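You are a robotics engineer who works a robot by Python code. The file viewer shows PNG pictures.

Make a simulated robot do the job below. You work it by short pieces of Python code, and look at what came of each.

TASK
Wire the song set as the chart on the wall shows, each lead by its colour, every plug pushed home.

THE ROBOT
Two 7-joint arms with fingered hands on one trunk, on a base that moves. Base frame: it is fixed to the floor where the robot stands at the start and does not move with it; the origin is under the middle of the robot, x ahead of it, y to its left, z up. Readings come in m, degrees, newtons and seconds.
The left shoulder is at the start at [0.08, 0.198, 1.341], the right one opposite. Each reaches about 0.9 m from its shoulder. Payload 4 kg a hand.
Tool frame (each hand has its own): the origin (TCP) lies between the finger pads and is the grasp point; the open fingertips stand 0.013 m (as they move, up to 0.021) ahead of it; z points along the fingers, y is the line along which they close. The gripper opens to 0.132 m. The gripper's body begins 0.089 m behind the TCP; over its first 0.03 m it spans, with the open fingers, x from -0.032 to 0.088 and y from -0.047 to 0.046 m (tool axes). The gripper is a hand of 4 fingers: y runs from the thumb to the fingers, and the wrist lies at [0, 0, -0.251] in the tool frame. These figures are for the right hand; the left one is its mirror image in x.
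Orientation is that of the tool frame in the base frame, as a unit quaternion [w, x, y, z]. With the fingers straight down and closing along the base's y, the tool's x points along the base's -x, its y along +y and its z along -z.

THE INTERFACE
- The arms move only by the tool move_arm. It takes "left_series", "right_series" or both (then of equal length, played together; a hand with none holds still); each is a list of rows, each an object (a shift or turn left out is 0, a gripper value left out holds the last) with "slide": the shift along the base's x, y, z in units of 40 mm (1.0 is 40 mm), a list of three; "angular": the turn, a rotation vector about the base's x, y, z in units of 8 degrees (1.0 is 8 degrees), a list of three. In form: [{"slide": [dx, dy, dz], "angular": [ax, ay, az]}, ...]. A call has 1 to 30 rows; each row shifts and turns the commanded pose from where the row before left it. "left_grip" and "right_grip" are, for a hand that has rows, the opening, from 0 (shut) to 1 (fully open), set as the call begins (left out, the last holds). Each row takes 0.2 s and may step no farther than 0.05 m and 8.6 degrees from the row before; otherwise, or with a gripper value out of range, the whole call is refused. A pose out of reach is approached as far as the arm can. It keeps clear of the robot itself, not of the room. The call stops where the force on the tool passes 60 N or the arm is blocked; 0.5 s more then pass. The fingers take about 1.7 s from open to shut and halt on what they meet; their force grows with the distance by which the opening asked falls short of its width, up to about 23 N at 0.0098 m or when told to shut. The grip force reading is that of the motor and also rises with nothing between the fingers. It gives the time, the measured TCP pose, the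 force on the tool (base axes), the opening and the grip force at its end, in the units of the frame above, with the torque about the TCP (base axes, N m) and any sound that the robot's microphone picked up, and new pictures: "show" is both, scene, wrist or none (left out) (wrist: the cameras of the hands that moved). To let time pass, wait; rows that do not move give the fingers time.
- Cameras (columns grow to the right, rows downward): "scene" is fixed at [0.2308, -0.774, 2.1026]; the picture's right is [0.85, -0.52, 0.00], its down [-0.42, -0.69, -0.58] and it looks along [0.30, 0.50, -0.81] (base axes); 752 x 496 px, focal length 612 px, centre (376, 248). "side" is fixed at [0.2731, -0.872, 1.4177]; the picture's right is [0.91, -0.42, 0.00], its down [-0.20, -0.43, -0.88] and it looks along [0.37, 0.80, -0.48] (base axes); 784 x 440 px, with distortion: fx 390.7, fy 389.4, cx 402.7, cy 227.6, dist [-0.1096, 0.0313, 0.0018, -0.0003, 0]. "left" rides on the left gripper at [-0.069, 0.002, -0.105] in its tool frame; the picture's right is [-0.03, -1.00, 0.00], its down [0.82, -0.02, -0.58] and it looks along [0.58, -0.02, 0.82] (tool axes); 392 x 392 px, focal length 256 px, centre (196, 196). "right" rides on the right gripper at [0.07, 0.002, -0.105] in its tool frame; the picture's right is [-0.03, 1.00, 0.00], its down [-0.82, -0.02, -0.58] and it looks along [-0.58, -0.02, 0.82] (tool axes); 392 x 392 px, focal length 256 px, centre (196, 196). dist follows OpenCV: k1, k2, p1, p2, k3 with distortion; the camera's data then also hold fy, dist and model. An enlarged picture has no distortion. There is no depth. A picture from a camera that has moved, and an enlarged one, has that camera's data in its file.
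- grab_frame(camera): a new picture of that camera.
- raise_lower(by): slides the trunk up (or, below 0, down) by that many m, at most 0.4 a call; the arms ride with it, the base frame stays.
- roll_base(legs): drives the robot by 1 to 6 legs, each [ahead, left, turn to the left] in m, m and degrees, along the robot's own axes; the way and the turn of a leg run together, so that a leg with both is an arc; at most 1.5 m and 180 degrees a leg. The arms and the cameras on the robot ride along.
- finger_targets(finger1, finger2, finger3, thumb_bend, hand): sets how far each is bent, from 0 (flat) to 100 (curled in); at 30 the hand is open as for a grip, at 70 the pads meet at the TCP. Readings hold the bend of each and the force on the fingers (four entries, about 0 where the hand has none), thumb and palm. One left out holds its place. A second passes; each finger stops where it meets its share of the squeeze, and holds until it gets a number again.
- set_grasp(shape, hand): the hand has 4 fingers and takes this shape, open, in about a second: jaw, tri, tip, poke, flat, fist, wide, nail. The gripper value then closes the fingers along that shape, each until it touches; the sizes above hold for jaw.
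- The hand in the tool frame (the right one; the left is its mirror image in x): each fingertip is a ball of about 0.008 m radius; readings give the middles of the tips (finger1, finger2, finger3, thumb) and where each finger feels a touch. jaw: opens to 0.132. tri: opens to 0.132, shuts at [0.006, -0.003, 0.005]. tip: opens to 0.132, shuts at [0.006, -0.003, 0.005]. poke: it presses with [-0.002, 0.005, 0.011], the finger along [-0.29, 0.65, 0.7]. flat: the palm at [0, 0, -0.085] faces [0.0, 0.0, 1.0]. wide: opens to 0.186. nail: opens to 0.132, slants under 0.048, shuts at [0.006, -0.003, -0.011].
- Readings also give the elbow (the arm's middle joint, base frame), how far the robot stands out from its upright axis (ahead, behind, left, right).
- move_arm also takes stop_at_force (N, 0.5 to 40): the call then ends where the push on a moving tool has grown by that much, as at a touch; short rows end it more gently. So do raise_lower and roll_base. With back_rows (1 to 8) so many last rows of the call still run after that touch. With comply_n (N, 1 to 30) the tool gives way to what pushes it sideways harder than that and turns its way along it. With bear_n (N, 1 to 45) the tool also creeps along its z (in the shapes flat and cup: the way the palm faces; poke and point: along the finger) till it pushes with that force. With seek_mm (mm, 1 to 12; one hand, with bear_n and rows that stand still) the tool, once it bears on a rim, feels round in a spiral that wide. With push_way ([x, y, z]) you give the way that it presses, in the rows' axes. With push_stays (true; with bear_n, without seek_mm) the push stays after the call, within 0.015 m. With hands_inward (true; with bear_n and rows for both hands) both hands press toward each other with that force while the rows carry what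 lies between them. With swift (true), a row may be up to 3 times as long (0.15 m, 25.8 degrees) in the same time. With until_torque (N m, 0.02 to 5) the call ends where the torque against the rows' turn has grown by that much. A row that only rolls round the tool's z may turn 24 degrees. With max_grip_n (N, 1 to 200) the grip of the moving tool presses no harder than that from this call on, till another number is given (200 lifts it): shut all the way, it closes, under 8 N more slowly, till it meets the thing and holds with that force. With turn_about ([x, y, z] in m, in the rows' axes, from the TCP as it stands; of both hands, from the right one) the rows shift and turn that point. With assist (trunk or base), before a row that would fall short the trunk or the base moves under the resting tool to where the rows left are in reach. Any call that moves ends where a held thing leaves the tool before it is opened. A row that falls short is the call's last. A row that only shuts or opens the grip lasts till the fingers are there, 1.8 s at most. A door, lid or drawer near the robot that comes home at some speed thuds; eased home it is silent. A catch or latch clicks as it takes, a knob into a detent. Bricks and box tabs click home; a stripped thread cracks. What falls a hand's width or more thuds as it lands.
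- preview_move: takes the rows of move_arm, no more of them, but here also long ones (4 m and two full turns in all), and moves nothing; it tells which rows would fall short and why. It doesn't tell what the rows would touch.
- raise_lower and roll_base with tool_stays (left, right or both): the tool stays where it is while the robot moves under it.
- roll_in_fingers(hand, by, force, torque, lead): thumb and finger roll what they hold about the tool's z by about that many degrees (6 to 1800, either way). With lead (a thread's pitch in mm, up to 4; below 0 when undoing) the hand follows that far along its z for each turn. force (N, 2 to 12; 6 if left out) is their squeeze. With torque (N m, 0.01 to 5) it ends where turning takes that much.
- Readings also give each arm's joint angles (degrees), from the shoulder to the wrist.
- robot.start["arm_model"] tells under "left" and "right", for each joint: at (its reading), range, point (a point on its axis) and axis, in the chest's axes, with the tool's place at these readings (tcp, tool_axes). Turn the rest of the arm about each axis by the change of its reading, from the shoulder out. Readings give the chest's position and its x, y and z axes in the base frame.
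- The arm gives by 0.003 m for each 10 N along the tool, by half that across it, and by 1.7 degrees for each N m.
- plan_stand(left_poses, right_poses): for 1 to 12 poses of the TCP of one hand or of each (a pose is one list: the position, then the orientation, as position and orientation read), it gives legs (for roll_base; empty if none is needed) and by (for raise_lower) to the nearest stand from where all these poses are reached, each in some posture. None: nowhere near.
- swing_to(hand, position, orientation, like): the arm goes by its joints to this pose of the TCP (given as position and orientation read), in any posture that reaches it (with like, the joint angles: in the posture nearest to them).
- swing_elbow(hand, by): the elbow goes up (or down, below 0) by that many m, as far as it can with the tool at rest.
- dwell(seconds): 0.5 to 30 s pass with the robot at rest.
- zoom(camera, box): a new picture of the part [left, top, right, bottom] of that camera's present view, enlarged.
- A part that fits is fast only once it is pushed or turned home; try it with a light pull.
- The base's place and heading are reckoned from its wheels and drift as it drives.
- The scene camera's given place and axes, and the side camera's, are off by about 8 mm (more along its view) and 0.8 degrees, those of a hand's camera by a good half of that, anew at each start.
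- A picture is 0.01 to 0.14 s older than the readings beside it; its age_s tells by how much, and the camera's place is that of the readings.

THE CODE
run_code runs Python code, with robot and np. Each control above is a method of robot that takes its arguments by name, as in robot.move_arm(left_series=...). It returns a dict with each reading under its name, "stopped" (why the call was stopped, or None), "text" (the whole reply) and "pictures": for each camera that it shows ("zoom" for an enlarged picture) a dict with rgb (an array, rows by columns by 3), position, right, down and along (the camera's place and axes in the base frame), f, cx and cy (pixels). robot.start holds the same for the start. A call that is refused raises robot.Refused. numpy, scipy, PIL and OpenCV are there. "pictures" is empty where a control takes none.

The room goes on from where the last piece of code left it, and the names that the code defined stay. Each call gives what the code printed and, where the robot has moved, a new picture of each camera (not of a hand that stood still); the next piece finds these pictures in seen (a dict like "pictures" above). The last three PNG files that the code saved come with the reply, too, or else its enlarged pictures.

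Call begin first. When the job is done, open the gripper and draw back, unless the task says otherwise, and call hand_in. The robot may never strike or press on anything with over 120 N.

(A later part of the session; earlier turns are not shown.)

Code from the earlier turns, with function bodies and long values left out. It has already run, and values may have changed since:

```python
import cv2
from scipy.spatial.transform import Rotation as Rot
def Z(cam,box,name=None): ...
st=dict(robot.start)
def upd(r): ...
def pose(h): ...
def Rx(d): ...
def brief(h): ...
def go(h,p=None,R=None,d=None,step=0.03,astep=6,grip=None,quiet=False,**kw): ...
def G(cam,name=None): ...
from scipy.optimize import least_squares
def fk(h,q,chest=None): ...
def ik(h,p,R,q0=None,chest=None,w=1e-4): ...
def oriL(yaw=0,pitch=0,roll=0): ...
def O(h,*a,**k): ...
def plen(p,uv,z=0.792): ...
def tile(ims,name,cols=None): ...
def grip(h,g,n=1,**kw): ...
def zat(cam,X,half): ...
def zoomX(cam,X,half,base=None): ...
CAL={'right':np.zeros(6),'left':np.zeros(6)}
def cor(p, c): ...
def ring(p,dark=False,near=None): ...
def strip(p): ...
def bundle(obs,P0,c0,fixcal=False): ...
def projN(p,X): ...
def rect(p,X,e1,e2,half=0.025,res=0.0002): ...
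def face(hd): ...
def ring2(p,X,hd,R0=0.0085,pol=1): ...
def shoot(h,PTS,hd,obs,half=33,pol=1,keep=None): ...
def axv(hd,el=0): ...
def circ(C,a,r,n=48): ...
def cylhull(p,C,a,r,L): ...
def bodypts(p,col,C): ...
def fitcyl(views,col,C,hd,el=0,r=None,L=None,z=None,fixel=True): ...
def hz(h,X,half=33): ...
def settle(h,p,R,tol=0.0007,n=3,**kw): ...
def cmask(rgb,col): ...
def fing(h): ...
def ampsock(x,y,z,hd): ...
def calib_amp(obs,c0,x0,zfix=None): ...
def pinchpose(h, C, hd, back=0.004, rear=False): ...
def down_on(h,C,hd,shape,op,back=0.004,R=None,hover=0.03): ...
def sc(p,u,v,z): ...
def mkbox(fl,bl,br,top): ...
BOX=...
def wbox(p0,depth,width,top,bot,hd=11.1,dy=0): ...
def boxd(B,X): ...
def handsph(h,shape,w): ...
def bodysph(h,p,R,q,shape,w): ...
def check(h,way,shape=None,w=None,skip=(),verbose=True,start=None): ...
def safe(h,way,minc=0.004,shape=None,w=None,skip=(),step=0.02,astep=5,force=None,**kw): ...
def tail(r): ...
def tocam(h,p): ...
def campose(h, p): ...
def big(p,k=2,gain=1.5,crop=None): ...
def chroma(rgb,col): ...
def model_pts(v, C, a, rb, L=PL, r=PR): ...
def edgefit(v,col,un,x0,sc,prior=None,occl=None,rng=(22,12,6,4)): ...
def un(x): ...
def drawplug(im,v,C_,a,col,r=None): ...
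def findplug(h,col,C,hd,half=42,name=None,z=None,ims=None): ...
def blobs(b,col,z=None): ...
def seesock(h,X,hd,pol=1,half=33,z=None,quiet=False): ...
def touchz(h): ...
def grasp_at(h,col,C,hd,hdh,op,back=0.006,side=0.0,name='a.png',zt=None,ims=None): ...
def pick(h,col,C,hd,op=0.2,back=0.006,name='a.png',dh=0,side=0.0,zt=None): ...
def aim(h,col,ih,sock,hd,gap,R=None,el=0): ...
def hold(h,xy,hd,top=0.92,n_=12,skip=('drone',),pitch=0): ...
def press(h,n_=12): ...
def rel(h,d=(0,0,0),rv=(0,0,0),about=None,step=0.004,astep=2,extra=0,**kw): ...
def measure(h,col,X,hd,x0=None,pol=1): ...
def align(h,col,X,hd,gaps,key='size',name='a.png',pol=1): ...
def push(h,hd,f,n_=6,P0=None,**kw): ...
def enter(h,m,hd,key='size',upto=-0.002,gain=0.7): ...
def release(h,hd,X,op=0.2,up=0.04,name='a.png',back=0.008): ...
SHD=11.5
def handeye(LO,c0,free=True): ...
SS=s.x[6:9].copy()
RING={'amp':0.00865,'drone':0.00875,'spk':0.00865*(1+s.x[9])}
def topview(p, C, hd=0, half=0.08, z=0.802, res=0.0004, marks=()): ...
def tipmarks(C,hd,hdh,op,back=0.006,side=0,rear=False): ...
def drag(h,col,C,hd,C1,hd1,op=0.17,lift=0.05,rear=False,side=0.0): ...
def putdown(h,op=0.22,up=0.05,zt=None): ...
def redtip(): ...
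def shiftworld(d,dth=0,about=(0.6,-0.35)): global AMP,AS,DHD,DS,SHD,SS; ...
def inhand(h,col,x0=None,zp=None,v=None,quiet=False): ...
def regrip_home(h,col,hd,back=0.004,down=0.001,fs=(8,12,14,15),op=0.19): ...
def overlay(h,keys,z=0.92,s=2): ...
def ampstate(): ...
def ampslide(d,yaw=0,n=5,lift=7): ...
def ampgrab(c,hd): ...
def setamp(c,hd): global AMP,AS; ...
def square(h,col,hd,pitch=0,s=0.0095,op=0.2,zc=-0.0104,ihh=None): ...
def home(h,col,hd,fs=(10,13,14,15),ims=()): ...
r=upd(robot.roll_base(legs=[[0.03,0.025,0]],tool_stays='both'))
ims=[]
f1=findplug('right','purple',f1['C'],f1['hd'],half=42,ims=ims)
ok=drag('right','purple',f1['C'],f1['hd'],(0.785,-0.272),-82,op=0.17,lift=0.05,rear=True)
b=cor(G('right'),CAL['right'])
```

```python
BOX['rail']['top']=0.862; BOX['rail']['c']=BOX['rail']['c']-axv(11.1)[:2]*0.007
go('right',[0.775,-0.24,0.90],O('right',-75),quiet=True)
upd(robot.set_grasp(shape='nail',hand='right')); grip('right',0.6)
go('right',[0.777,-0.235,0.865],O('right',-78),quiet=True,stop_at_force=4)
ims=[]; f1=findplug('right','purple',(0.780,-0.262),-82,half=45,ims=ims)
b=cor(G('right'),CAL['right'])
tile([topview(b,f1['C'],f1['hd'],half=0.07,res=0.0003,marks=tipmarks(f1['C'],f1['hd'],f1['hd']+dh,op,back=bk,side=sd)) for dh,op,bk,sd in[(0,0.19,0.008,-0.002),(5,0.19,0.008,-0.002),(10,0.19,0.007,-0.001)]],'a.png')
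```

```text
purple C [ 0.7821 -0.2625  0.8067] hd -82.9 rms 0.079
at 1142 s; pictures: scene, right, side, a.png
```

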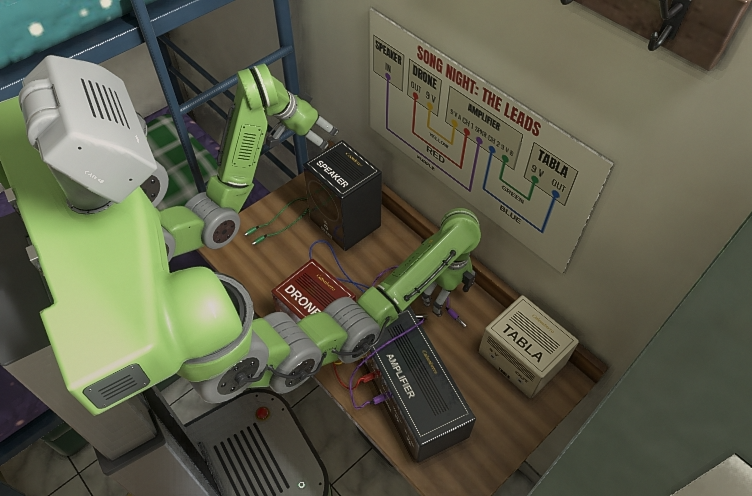

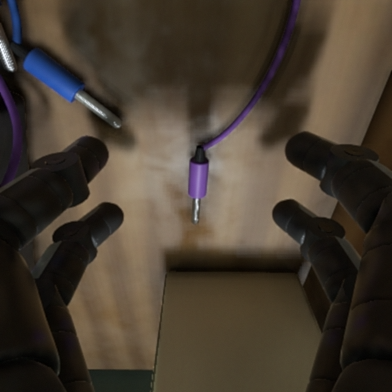

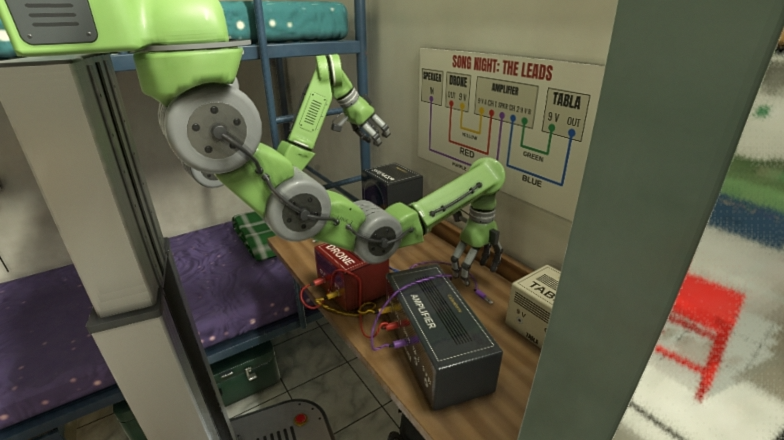

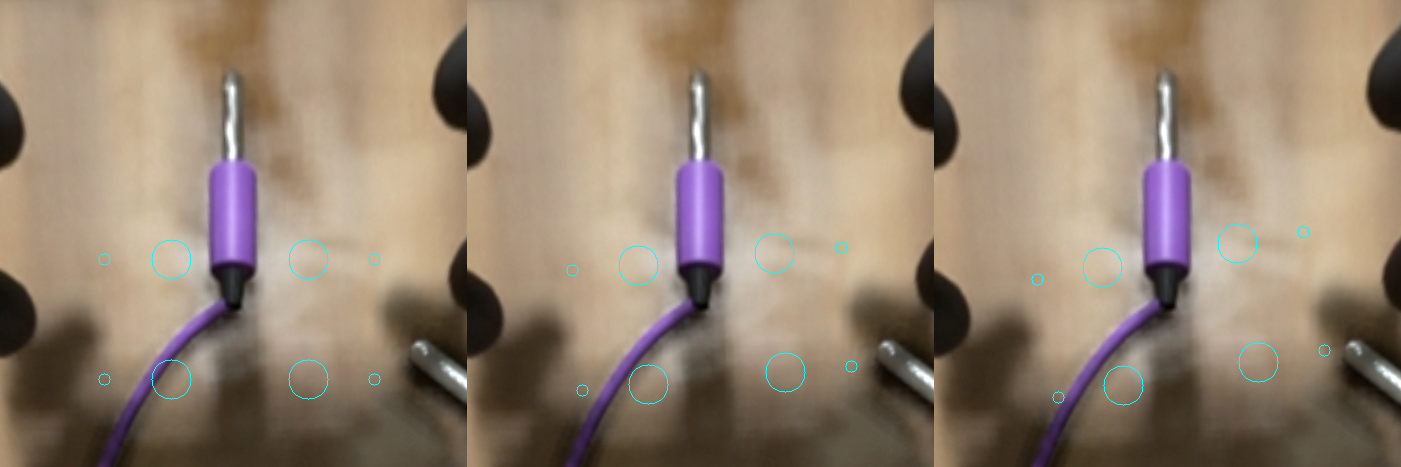

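```python
ih=pick('right','purple',f1['C'],f1['hd'],op=0.19,back=0.007,dh=10,side=-0.001)
```

```text
clear {'amp': (0.029, 'hand', 1, 1.0)} ik 0.0 [-10.  37.   2.  54. 143. 113. 135.]
purple C [ 0.7806 -0.2622  0.8067] hd -82.2 rms 0.146
right t=1149.1 p=[ 0.7713 -0.237   0.7977] z=[-0.004  0.001 -1.   ] x=[-0.309  0.951  0.002] F=[0.3, -0.8, 3.8] w=0.0247 g=0.1 stop=None
  tips [[0.0174, 0.0198, -0.0105], [-0.0181, 0.02, -0.0112], [-0.0179, -0.0206, -0.0107], [0.0193, -0.0213, -0.011]] ff [1.4, 0.4, 0.0, 0.0, 1.3, 0.0] bend [68.0, 68.0, 68.0, 52.0] touch [[0.0178, 0.0165, -0.0029], [-0.0203, 0.0191, -0.0033], None, [0.0197, -0.0458, -0.0098]]
  tips [[0.0182, 0.005, -0.0099], [-0.0177, 0.0131, -0.0105], [-0.0175, -0.0134, -0.0114], [0.0191, -0.0058, -0.0097]] ff [0.0, 3.9, 3.8, 0.1, 0.0, 0.0] bend [75.0, 72.0, 72.0, 63.0] touch [None, [-0.0177, 0.007, -0.01], [-0.0187, -0.0066, -0.01], None]
in hand y,s,z mm [ 0.4  9.5 -9.3] touch z -9.4 yaw/pitch [-7.6  0.4] rb 3.8 dr -0.1 med 0.021 [21, 18, 15]
right t=1154.4 p=[ 0.7719 -0.2375  0.8188] z=[-0.004  0.001 -1.   ] x=[-0.309  0.951  0.002] F=[-0.1, -0.4, 0.5] w=0.0 g=14.2 stop=None
  tips [[0.0183, 0.005, -0.0101], [-0.0175, 0.0121, -0.0121], [-0.018, -0.0121, -0.0121], [0.0191, -0.0058, -0.0097]] ff [0.1, 11.1, 11.1, 0.0, 0.0, 0.0] bend [76.0, 73.0, 73.0, 83.0] touch [None, [-0.0181, 0.0072, -0.0105], [-0.0191, -0.0066, -0.0108], None]
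in hand y,s,z mm [  0.4   9.6 -10. ] touch z -10.1 yaw/pitch [-6.3  0.1] rb 3.8 dr -0.14 med 0.023 [21, 16, 13]
at 1154 s; pictures: scene, right, side, a.png
```

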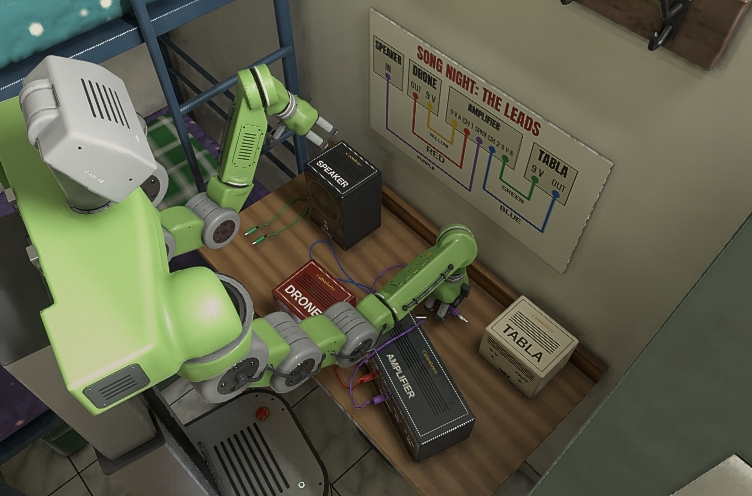

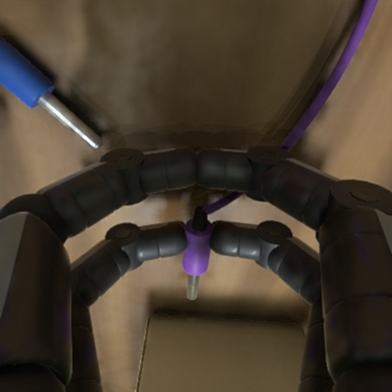

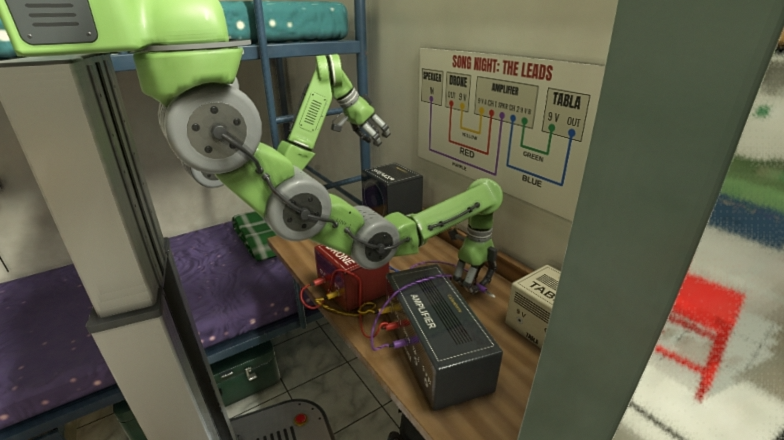

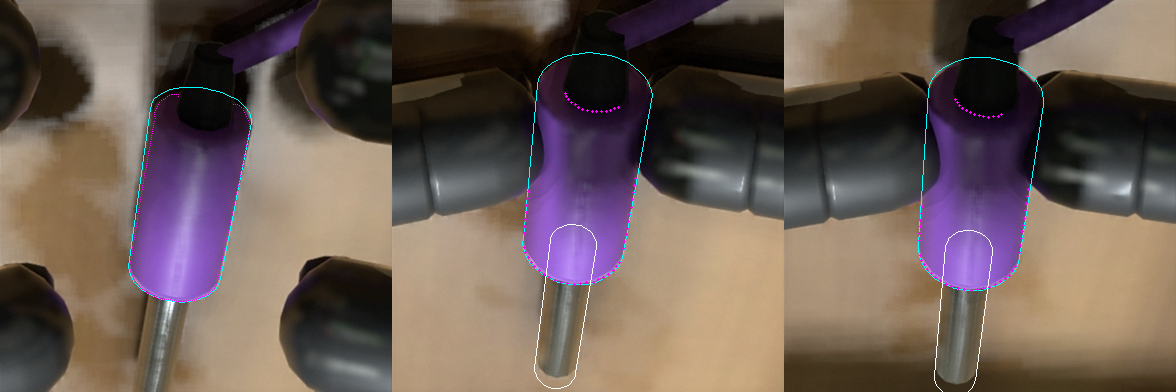

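```python
def sim(h,way,shape,w):
    p0,R0_=pose(h); q=np.array(st[h+'_joint angles']); worst=0
    for p1,R1 in way:
        p1=np.array(p1,float); rv=Rot.from_matrix(R1@R0_.T).as_rotvec(); n=int(max(1,np.linalg.norm(p1-p0)/0.02,np.linalg.norm(rv)/0.15))
        for t in np.arange(1,n+1)/n:
            q,e=ik(h,p0+(p1-p0)*t,Rot.from_rotvec(rv*t).as_matrix()@R0_,q); worst=max(worst,e)
        p0,R0_=p1,R1
    X,rad,nm=bodysph(h,p0,R0_,q,shape,w); return X,rad,q,worst
def gapd(A,B): return float((np.linalg.norm(A[0][:,None]-B[0][None],axis=2)-A[1][:,None]-B[1][None]).min())
def envd(A,skip=()): 
    d={k:float((boxd(B,A[0])-A[1]).min()) for k,B in BOX.items() if k not in skip}; return {k:round(v,3) for k,v in d.items() if v<0.04}
pt,Rt=aim('right','purple',ih,SS,SHD,0.03,R=O('right',SHD)); print(pt,SS)
wr=[((0.72,-0.2,1.05),O('right',-60)),((0.55,-0.02,1.05),O('right',0)),(pt+[0,0,0.12],Rt)]
RA=sim('right',wr,'nail',0.008); RB=sim('right',wr+[(pt,Rt)],'nail',0.008); RC=sim('right',wr+[(pt,Rt),(pt+axv(SHD)*0.058,O('right',SHD,10))],'nail',0.008)
for X in(RA,RB,RC): print(X[2].round(0),round(X[3],4),envd(X))
for p_,hd_,pi_,ro_ in [((0.73,0.17,1.035),-30,20,0),((0.73,0.17,1.035),-60,30,0),((0.73,0.17,1.035),-80,30,0),((0.73,0.17,1.035),0,0,0),((0.62,0.28,1.12),10,35,0),((0.70,0.27,1.12),10,35,0)]:
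    L=sim('left',[(p_,oriL(hd_,pi_,ro_))],'jaw',0.033); print(p_,hd_,pi_,L[2].round(0),round(L[3],4),envd(L),[round(gapd(L,X),3) for X in(RA,RB,RC)],fk('left',L[2])[2][3].round(2))
```

```text
[0.5408 0.0918 0.8314] [0.6399 0.1144 0.8414]
[-55.  15.  58.  35. 126. 140.  73.] 0.0102 {}
[-55.  15.  47.  30. 143. 113.  90.] 0.0102 {'drone': 0.026, 'table': 0.035}
[-54.  20.  41.  32. 141. 102. 101.] 0.0102 {'spk': 0.006, 'table': 0.032}
(0.73, 0.17, 1.035) -30 20 [ 20.   5.  59.  66. 131. 155. -17.] 0.0 {'spk': -0.005} [-0.021, -0.015, -0.008] [0.41 0.13 1.1 ]
(0.73, 0.17, 1.035) -60 30 [ 27.  11.  56.  57. 144. 160. -50.] 0.0 {'spk': -0.007} [0.011, 0.012, 0.018] [0.42 0.16 1.11]
(0.73, 0.17, 1.035) -80 30 [ 26.  18.  64.  31. 140. 163. -75.] 0.0 {'spk': -0.007} [0.005, 0.023, 0.033] [0.44 0.16 1.17]
(0.73, 0.17, 1.035) 0 0 [ 12.  14.  72.  31. 107. 163.   4.] 0.0 {'spk': 0.001} [-0.065, -0.001, 0.005] [0.45 0.11 1.18]
(0.62, 0.28, 1.12) 10 35 [ 39. -12.  66.  97. 125. 163.   1.] 0.0 {} [0.06, 0.076, 0.085] [0.34 0.14 1.08]
(0.7, 0.27, 1.12) 10 35 [ 30.   3.  55.  90. 130. 151.  16.] 0.0 {} [0.024, 0.032, 0.042] [0.39 0.15 1.09]
at 1154 s; pictures: none, as the robot has not moved
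```

```python
print([j['range'] for j in robot.start['arm_model']['right']['joints']] if 'joints' in robot.start['arm_model']['right'] else robot.start['arm_model']['right'].keys())
assert safe('left',[((0.62,0.27,1.12),oriL(10,35))])
assert safe('right',[((0.765,-0.225,0.90),O('right',-72)),((0.74,-0.19,1.02),O('right',-55,5)),((0.72,-0.15,1.10),O('right',-35,10))],step=0.015)
ih=inhand('right','purple'); a=Z('scene',[290,200,500,400]);b=Z('side',[330,170,530,350]); tile([big(a,1),big(b,1)],'a.png')
```

```text
dict_keys(['at', 'range', 'point', 'axis', 'slides', 'tcp', 'tool_axes'])
clear {} ik 0.0 [ 38. -14.  66.  98. 124. 163.   2.]
left t=1156.1 p=[0.6169 0.2711 1.1207] z=[ 0.565  0.096 -0.82 ] x=[0.808 0.139 0.573] F=[0.1, 0.6, -0.1] w=0.0257 g=0.0 stop=None err 3.4 mm 0.3 deg
clear {'amp': (0.027, 'hand', 0, 0.8)} ik 0.0 [-25.  18.  80.  26.  97. 163.  72.]
right t=1162.4 p=[ 0.7203 -0.1508  1.0972] z=[ 0.143 -0.097 -0.985] x=[-0.807  0.564 -0.173] F=[0.4, -0.5, -0.2] w=0.0 g=14.5 stop=None err 2.9 mm 0.1 deg
in hand y,s,z mm [  0.3   8.5 -10.7] touch z -10.9 yaw/pitch [-4.7 -0.2] rb 3.8 dr -0.14 med 0.028 [21, 16, 13]
at 1162 s; pictures: scene, right, left, side, a.png
```

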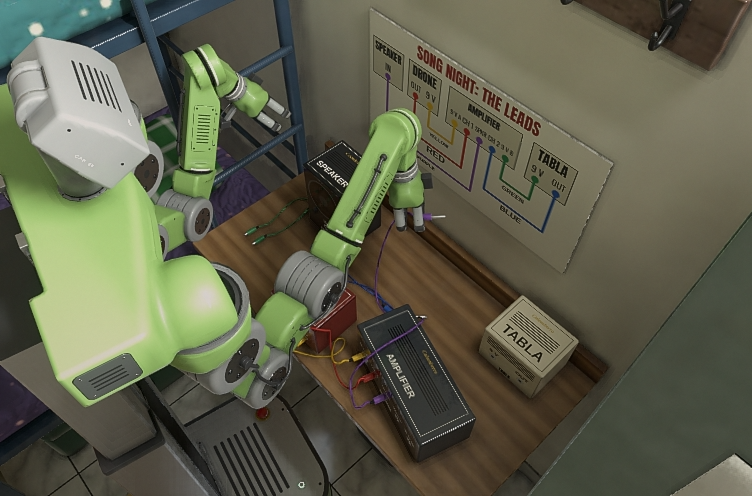

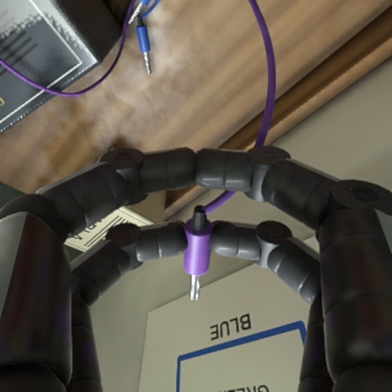

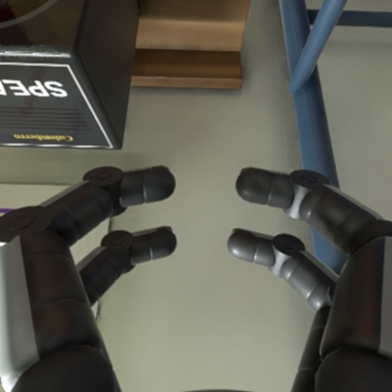

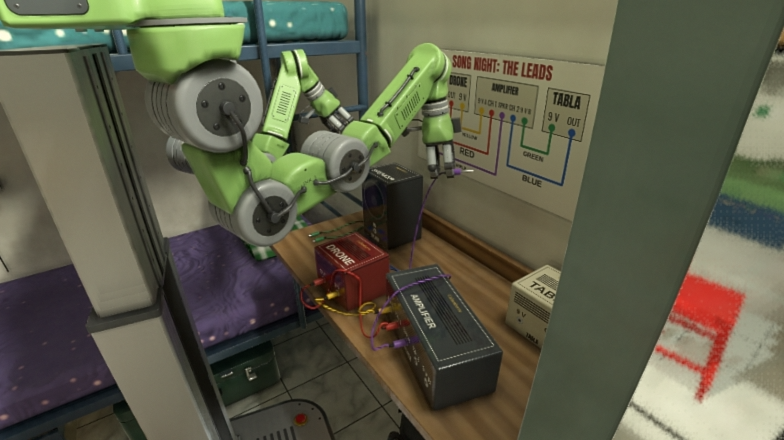

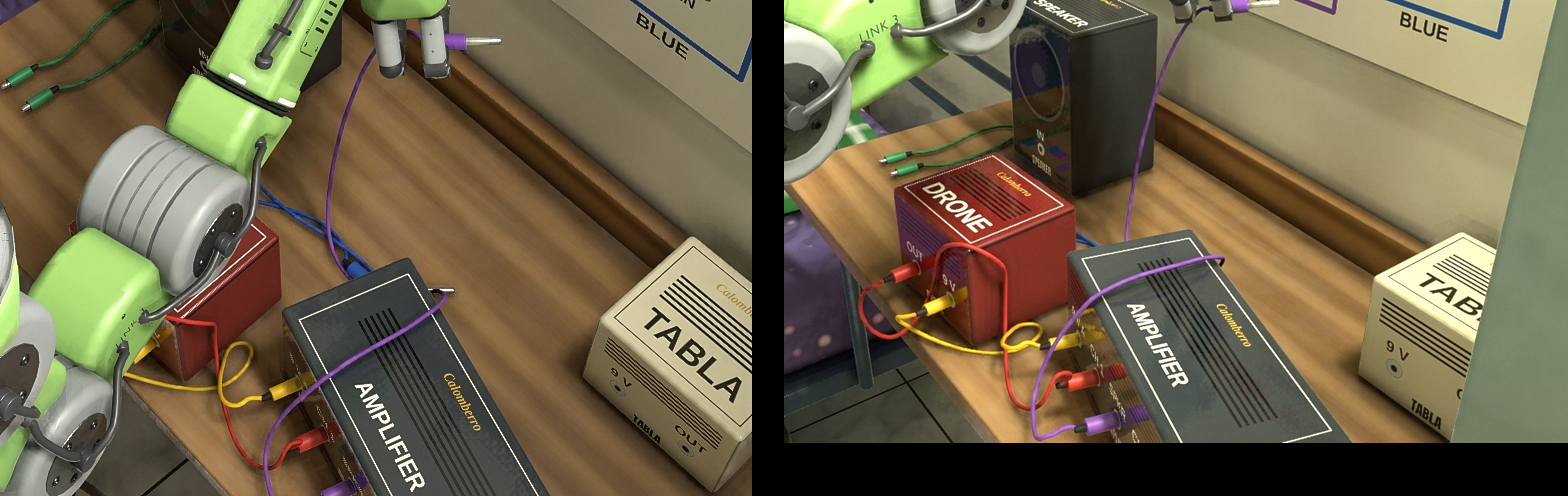

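```python
print(robot.start['arm_model']['right']['range'])
way=[((0.62,-0.05,1.08),O('right',-10,10)),((0.53,0.07,1.03),O('right',15,5))]
ok=safe('right',way,step=0.015)
ih=inhand('right','purple'); a=Z('scene',[270,200,480,400]);b=Z('side',[310,170,510,350]); tile([big(a,1),big(b,1)],'a.png')
```

```text
[[-107.0, 107.0], [-66.0, 124.0], [-26.0, 95.0], [2.0, 147.0], [-164.0, 164.0], [-164.0, 164.0], [-172.0, 172.0]]
clear {} ik 0.0 [-56.   8.  64.  49. 106. 160.  59.]
right t=1167.6 p=[0.5311 0.0715 1.029 ] z=[ 0.084  0.021 -0.996] x=[-0.963 -0.257 -0.086] F=[0.4, -0.1, 0.0] w=0.0 g=14.4 stop=None err 2.1 mm 0.1 deg
in hand y,s,z mm [  0.3   8.9 -10.2] touch z -10.2 yaw/pitch [-4.3  0.5] rb 3.8 dr 0.14 med 0.02 [21, 14, 13]
at 1168 s; pictures: scene, right, side, a.png
```

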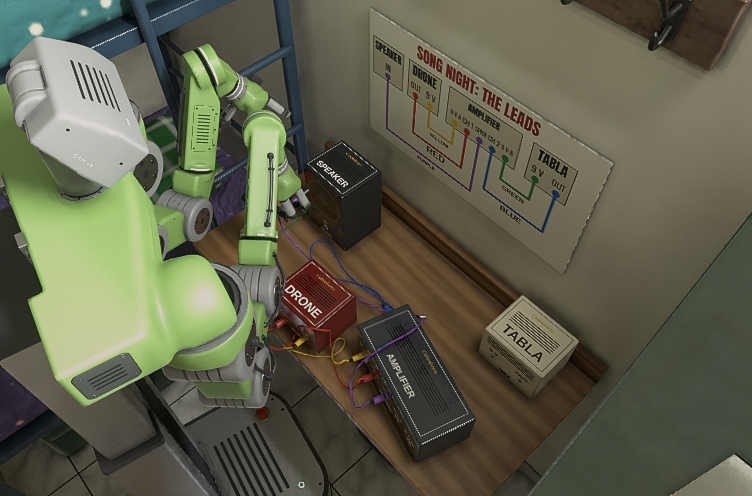

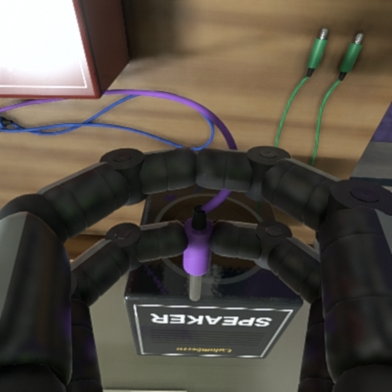

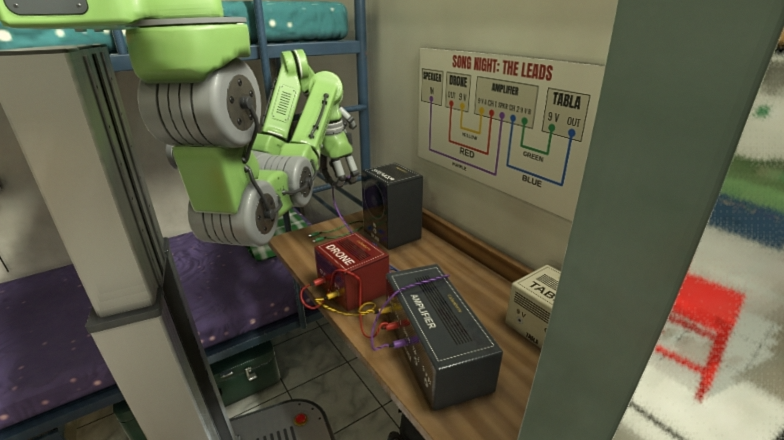

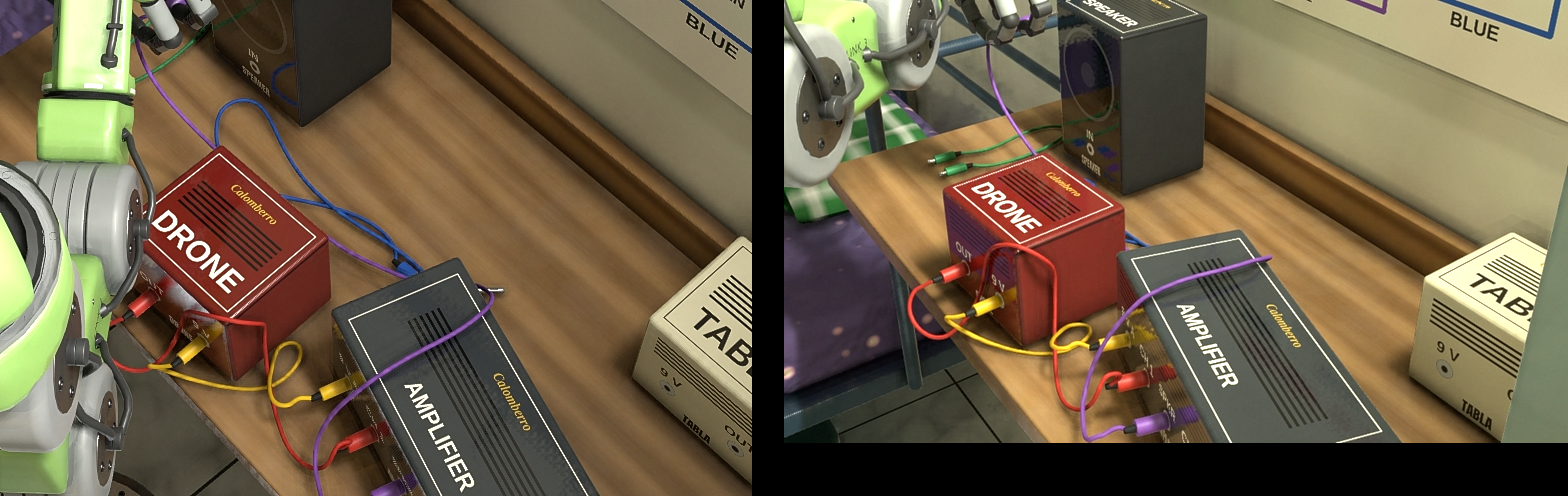

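```python
R0=RING['amp']
pt,Rt=aim('right','purple',ih,SS,SHD,0.035,R=O('right',SHD))
assert safe('right',[(pt+[0,0,0.10],Rt),(pt+[0,0,0.035],Rt)],step=0.012,force=4)
obsS=[]; keep=[]; print(shoot('right',{'IN':SS},SHD,obsS,keep=keep))
assert safe('right',[(pt,Rt)],step=0.01,force=4)
print(shoot('right',{'IN':SS},SHD,obsS,keep=keep))
m=measure('right','purple',SS,SHD); print(m['S'])
tile([m['ih']['im']]+[big(k,1) for k in keep]+[G('right')],'a.png')
```

```text
clear {'drone': (0.027, 'hand', 1, 1.0)} ik 0.0 [-55.  16.  40.  42. 139. 120.  88.]
right t=1175.1 p=[0.5354 0.0916 0.865 ] z=[ 0.006  0.003 -1.   ] x=[-0.963 -0.269 -0.006] F=[-0.3, 0.2, -0.6] w=0.0 g=14.2 stop=None err 1.5 mm 0.2 deg
[('IN', 0.73, np.float64(7.91))]
clear {'drone': (0.027, 'hand', 0, 1.0), 'table': (0.034, 'hand', 0, 1.0)} ik 0.0 [-55.  22.  23.  51. 140. 117.  90.]
right t=1176.9 p=[0.5367 0.0905 0.8311] z=[ 0.013 -0.004 -1.   ] x=[-0.96  -0.279 -0.011] F=[-0.3, 0.1, 0.8] w=0.0 g=14.3 stop=None err 1.2 mm 0.6 deg
[('IN', 0.93, np.float64(8.17))]
in hand y,s,z mm [  0.3   8.7 -10.2] touch z -10.1 yaw/pitch [-4.   0.3] rb 3.8 dr -0.16 med 0.039 [21, 14, 14]
ok True gap,left,up mm: size [47.3 -3.6 -5.8] z [39.2 -3.7 -1.6] | yaw err -0.7 elev 0.3 sock [0.6509 0.1128 0.8373]
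{'size': array([0.6509, 0.1128, 0.8373]), 'z': array([0.643 , 0.1111, 0.8414]), 'face': array([0.6407, 0.1107, 0.8426])}
at 1177 s; pictures: scene, right, side, a.png
```

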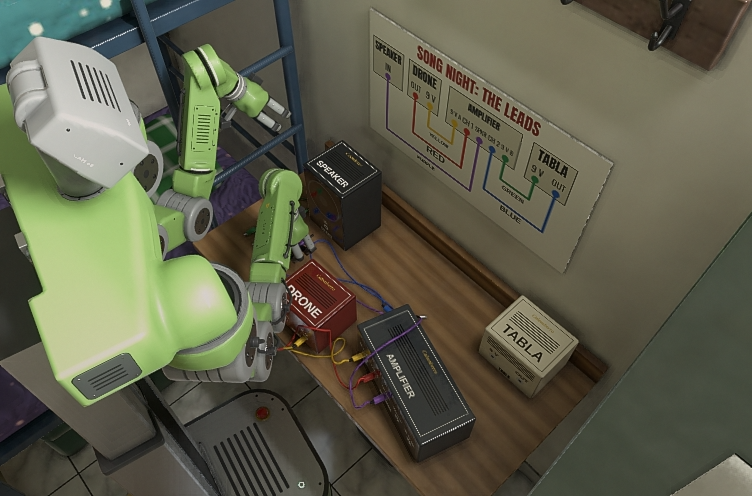

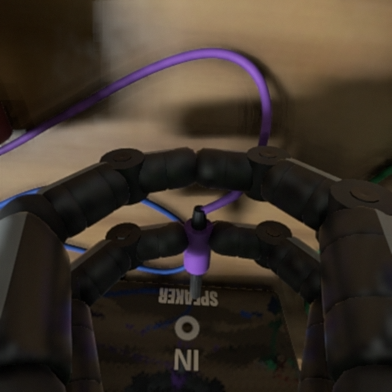

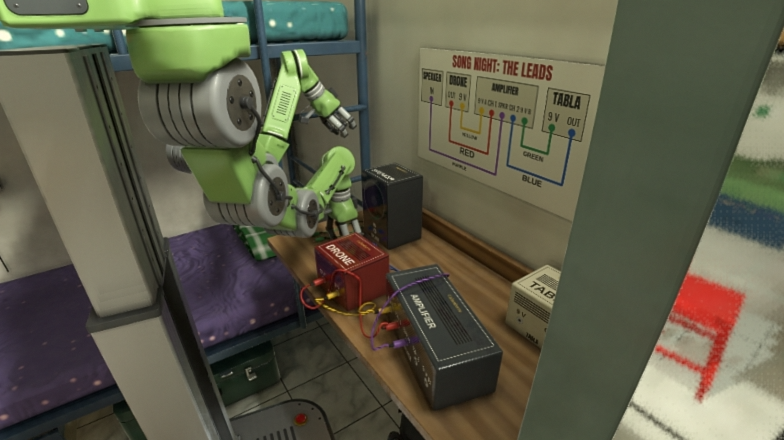

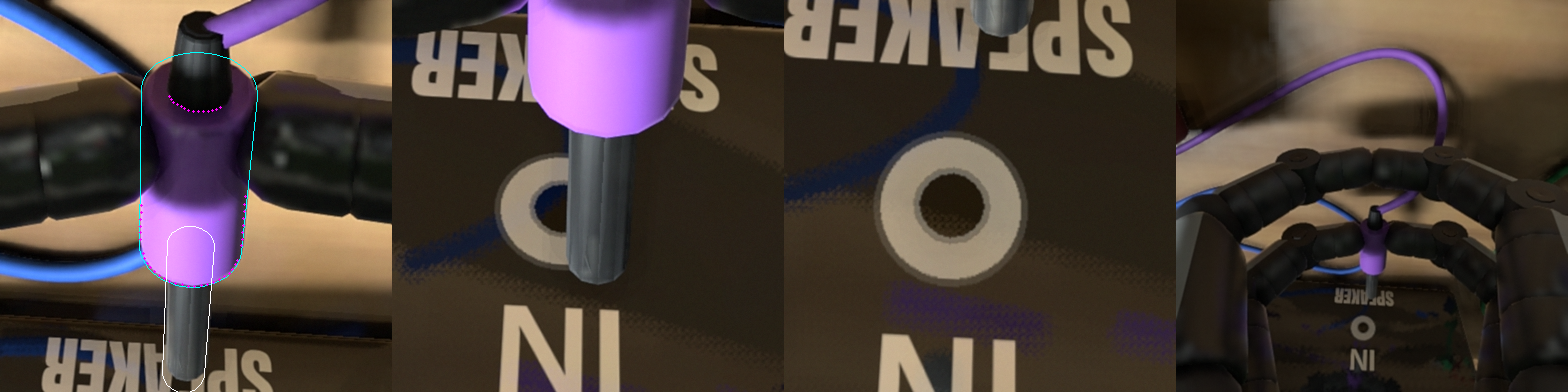

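```python
def edgehd(h,X,hd,spans=((-0.06,-0.015),(0.015,0.06)),z=0.803,half=0.07,name='a.png',b=None):
    b=cor(G(h),CAL[h]) if b is None else b; res=0.0002
    C=np.r_[X[:2],z]; im=rect(b,C,axv(hd-90),-axv(hd),half,res); g=cv2.GaussianBlur(cv2.cvtColor(im,cv2.COLOR_RGB2GRAY).astype(np.float32),(0,0),2); N=g.shape[0]//2
    pts=[]
    for a,b_ in spans:
        for u in np.arange(a,b_,0.001):
            c=int(N+u/res); col=g[N-75:N+75,c]; d=np.gradient(col); j=np.argmax(d); pts.append((c,N-75+j,d[j]))
    pts=np.array(pts); s=least_squares(lambda x:x[0]+x[1]*(pts[:,0]-N)-pts[:,1],[np.median(pts[:,1]),0],loss='cauchy',f_scale=1.5)
    o=np.clip(im*1.6,0,255).astype(np.uint8).copy()
    for c,r_,_ in pts: cv2.circle(o,(int(c),int(r_)),1,(0,255,255),-1)
    hd1=hd-np.degrees(np.arctan(s.x[1])); print('edge heading',round(hd1,2),'offset mm',round((N-s.x[0])*res*1000,1),'med',np.median(np.abs(s.fun)).round(2)); return hd1,o[N-150:N+150]
hd1,o=edgehd('right',m['S']['z'],SHD); tile([o],'a.png')
```

```text
edge heading 13.93 offset mm -8.2 med 2.16
at 1177 s; pictures: a.png
```

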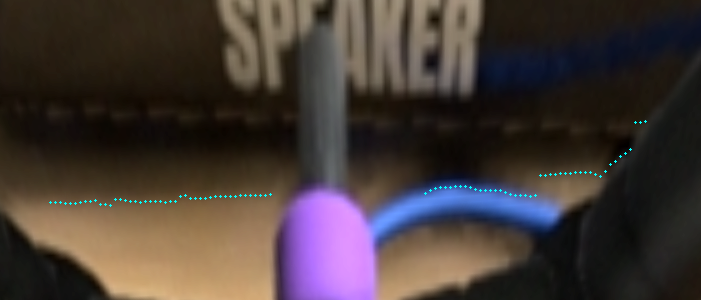

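```python
X=m['S']['z']; outs=[]; pts=[]
for u in(-0.035,0.035):
    C=np.r_[X[:2],0.803]+axv(SHD-90)*u+axv(SHD)*0.006
    z=hz('right',C,33); im=rect(z,C,axv(SHD-90),-axv(SHD),0.02,0.0001); outs.append(np.clip(im*2.5,0,255).astype(np.uint8))
tile(outs,'a.png')
```

```text
at 1177 s; pictures: a.png
```

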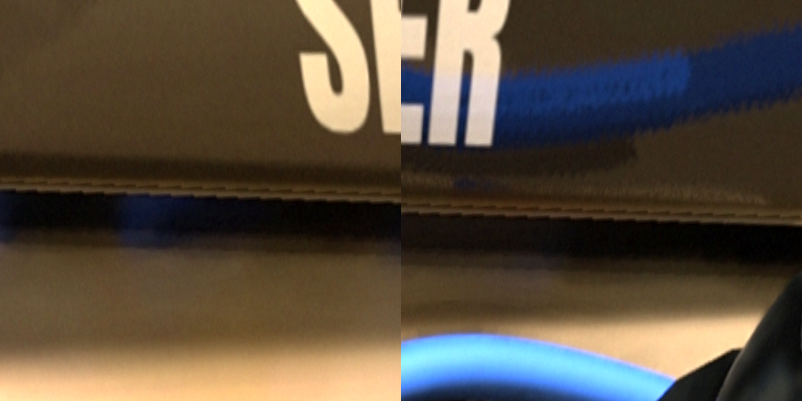

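```python
SHD=9.8; X=m['S']['z'].copy(); X[2]=0.841; hd=SHD
m=align('right','purple',X,hd,[0.02,0.011],key='z'); print(m['S'])
SS=m['S']['z'].copy(); BOX['spk']['c']=(SS+axv(hd)*0.065)[:2]; BOX['spk']['hd']=hd
P,R=pose('right'); check('right',[(P+axv(hd)*0.026,R)])
```

```text
in hand y,s,z mm [  0.3   8.7 -10.1] touch z -10.1 yaw/pitch [-4.1  0.3] rb 3.8 dr -0.16 med 0.042 [21, 14, 14]
ok True gap,left,up mm: size [47.3 -2.2 -5.7] z [40.1 -2.4 -2. ] | yaw err -2.3 elev 0.3 sock [0.6509 0.1128 0.8373]
in hand y,s,z mm [ 0.3  9.1 -9.8] touch z -10.0 yaw/pitch [-3.6  0.7] rb 3.8 dr 0.03 med 0.045 [21, 14, 14]
ok True gap,left,up mm: size [24.3  0.9 -3.5] z [16.   0.6  1.3] | yaw err -0.7 elev -0.3 sock [0.6504 0.1135 0.8362]
in hand y,s,z mm [  0.2   8.8 -10. ] touch z -10.0 yaw/pitch [-3.5  1.3] rb 3.8 dr 0.1 med 0.037 [21, 14, 14]
ok True gap,left,up mm: size [20.4 -0.7 -3.9] z [12.3 -0.8  0.9] | yaw err 0.2 elev -0.7 sock [0.6508 0.1133 0.8362]
{'size': array([0.6508, 0.1133, 0.8362]), 'z': array([0.6429, 0.1119, 0.841 ]), 'face': array([0.6423, 0.1117, 0.8413])}
clear {'spk': (0.002, 'hand', 0, 1.0), 'table': (0.034, 'hand', 0, 1.0)} ik 0.0 [-52.  36.  12.  43. 144. 110.  93.]
at 1179 s; pictures: scene, right, side, a.png
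```

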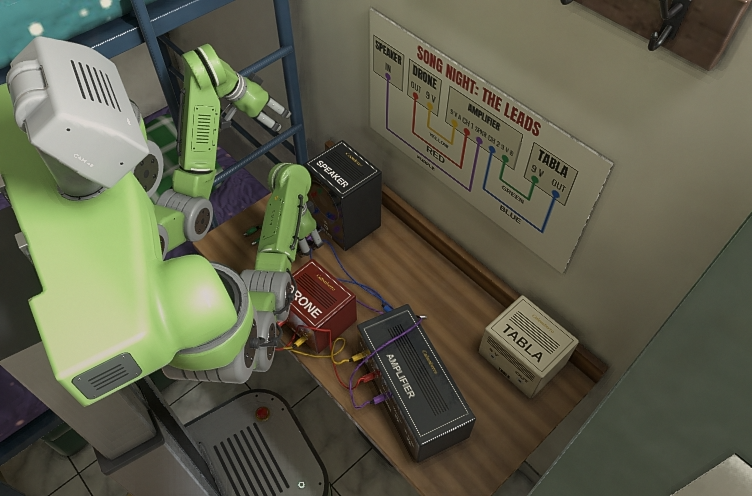

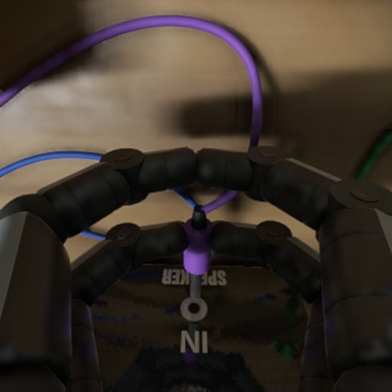

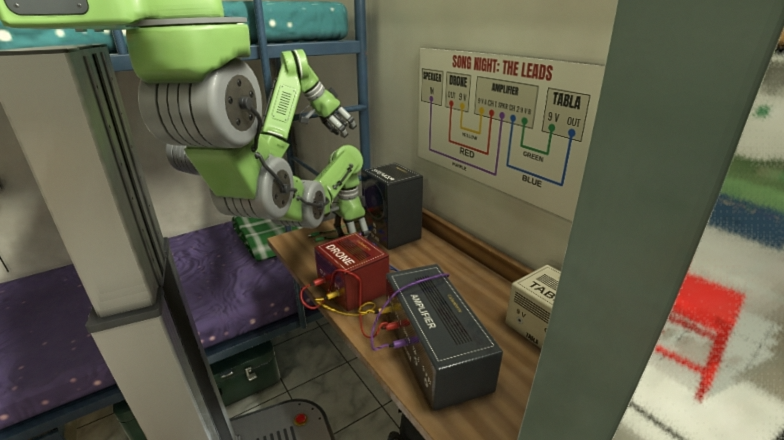

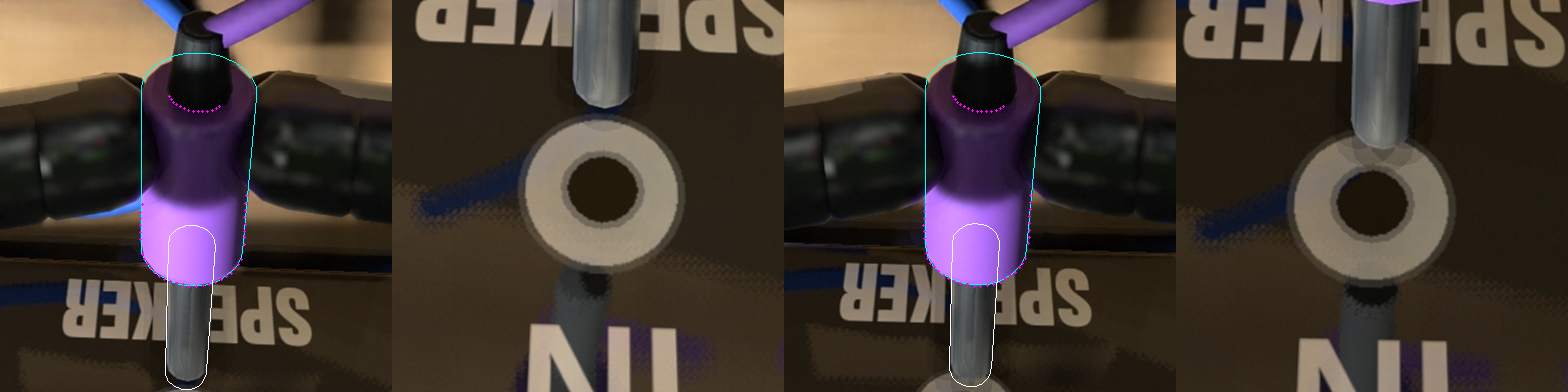

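```python
m['e']['z'][2]-=0.0005
P0=enter('right',m,hd,key='z',upto=-0.006)
i0=inhand('right','purple')
if (pose('right')[0]-P0)@axv(hd)>0.004 and not st['stopped']:
    r=rel('right',axv(hd)*0.006,step=0.001,stop_at_force=3); print(brief('right'),(pose('right')[0]-P0)@axv(hd))
i=inhand('right','purple'); tile([i0['im'],i['im'],G('right')],'a.png'); fing('right')
```

```text
entered mm [ 6.8 -1.9  0.1] [0.9, 0.2, -0.5] None
  | stops so far: 2
in hand y,s,z mm [  0.3   8.4 -10.3] touch z -10.2 yaw/pitch [-3.2  1.4] rb 3.9 dr 0.04 med 0.029 [21, 14, 13]
right t=1184.2 p=[0.585  0.1018 0.8316] z=[ 0.01  -0.001 -1.   ] x=[-0.974 -0.224 -0.01 ] F=[-0.3, -0.8, -0.5] w=0.0 g=14.2 stop=None 0.012476799573096145
in hand y,s,z mm [  0.3   8.  -10.7] touch z -10.8 yaw/pitch [-3.4  1.9] rb 3.8 dr 0.01 med 0.03 [21, 14, 14]
  tips [[0.0183, 0.005, -0.0101], [-0.0175, 0.0121, -0.0121], [-0.018, -0.0121, -0.0121], [0.0191, -0.0058, -0.0097]] ff [0.1, 11.1, 11.1, 0.0, 0.0, 0.0] bend [76.0, 73.0, 73.0, 83.0] touch [None, [-0.0188, 0.0073, -0.0116], [-0.0193, -0.0068, -0.0113], None]
at 1184 s; pictures: scene, right, side, a.png
```

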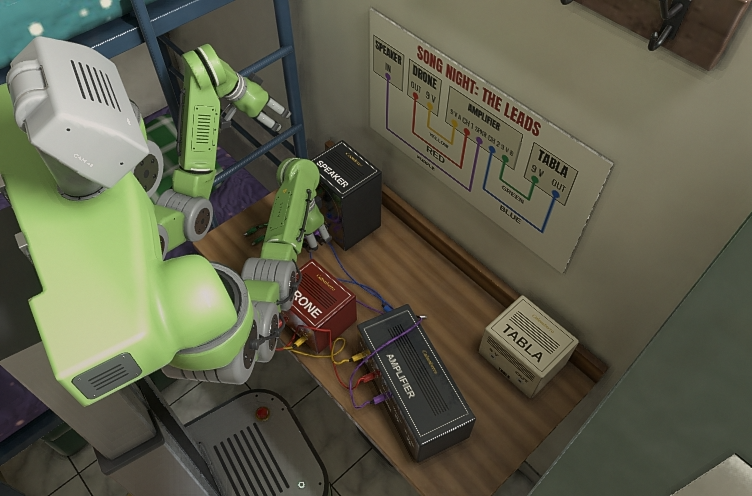

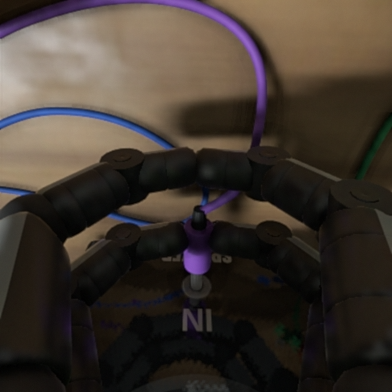

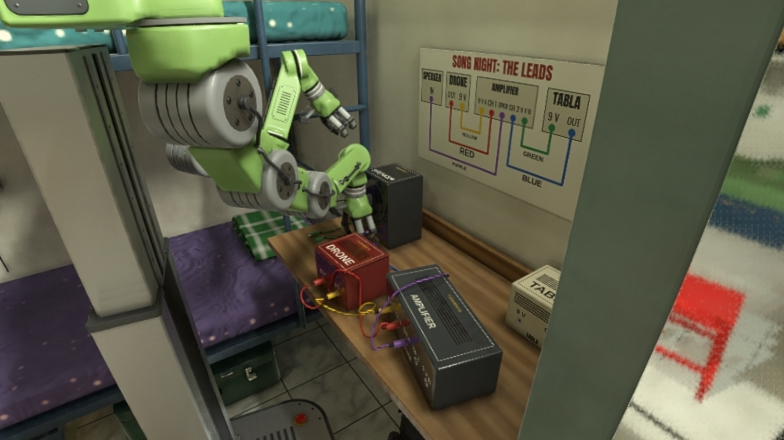

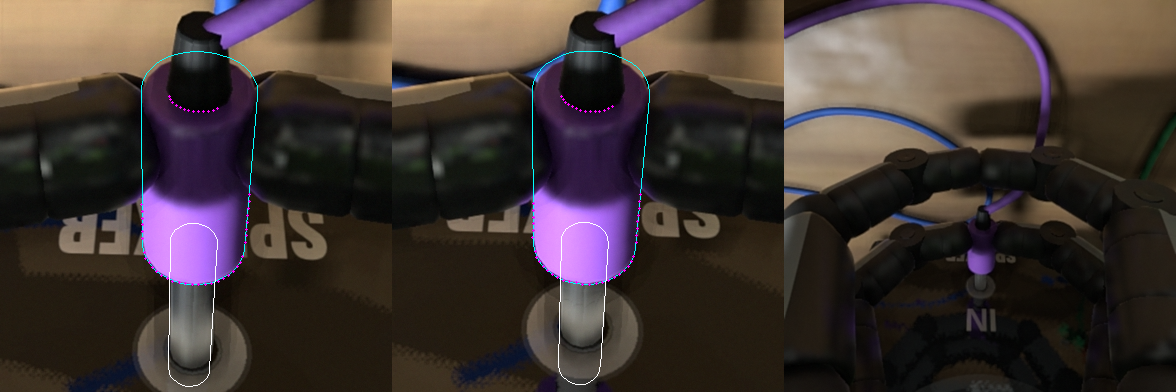

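```python
l=axv(hd+90)
for k in range(2):
    P,R=pose('right'); r=rel('right',axv(hd)*0.002,-5*l,about=R@np.array([-0.0185,0,-0.0108]),astep=1.5,extra=1,stop_at_force=4); print(brief('right'),st['right_ft_torque'])
    i=inhand('right','purple'); P,R=pose('right'); print('plug elev',np.degrees(np.arcsin((R@i['a'])[2])).round(1),'tip',P+R@(i['C']+i['a']*0.0441),SS)
check('right',[(P+axv(hd)*0.016,R)])
tile([i['im'],G('right')],'a.png')
```

```text
right t=1185.4 p=[0.5877 0.1016 0.8301] z=[ 0.097  0.011 -0.995] x=[-0.97  -0.224 -0.097] F=[-2.0, -0.6, -0.1] w=0.0 g=13.6 stop=None [-0.03, 0.02, 0.0]
in hand y,s,z mm [  0.3   7.5 -10.8] touch z -10.8 yaw/pitch [-3.2  7. ] rb 3.8 dr 0.07 med 0.028 [21, 12, 13]
plug elev -1.4 tip [0.6549 0.1146 0.8414] [0.6429 0.1119 0.841 ]
right t=1186.6 p=[0.5898 0.1033 0.8273] z=[ 0.175  0.026 -0.984] x=[-0.959 -0.221 -0.177] F=[-2.1, -0.2, -1.2] w=0.0 g=13.5 stop=None [0.0, 0.02, -0.03]
in hand y,s,z mm [  0.3   7.5 -10.4] touch z -10.4 yaw/pitch [-3.3 11.5] rb 3.8 dr 0.12 med 0.021 [21, 9, 13]
plug elev -1.1 tip [0.6561 0.1159 0.8397] [0.6429 0.1119 0.841 ]
clear {'spk': (0.001, 'hand', 0, 1.0), 'table': (0.027, 'hand', 0, 1.0)} ik 0.0 [-53.  31.  13.  48. 141. 103.  99.]
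at 1187 s; pictures: scene, right, side, a.png
```

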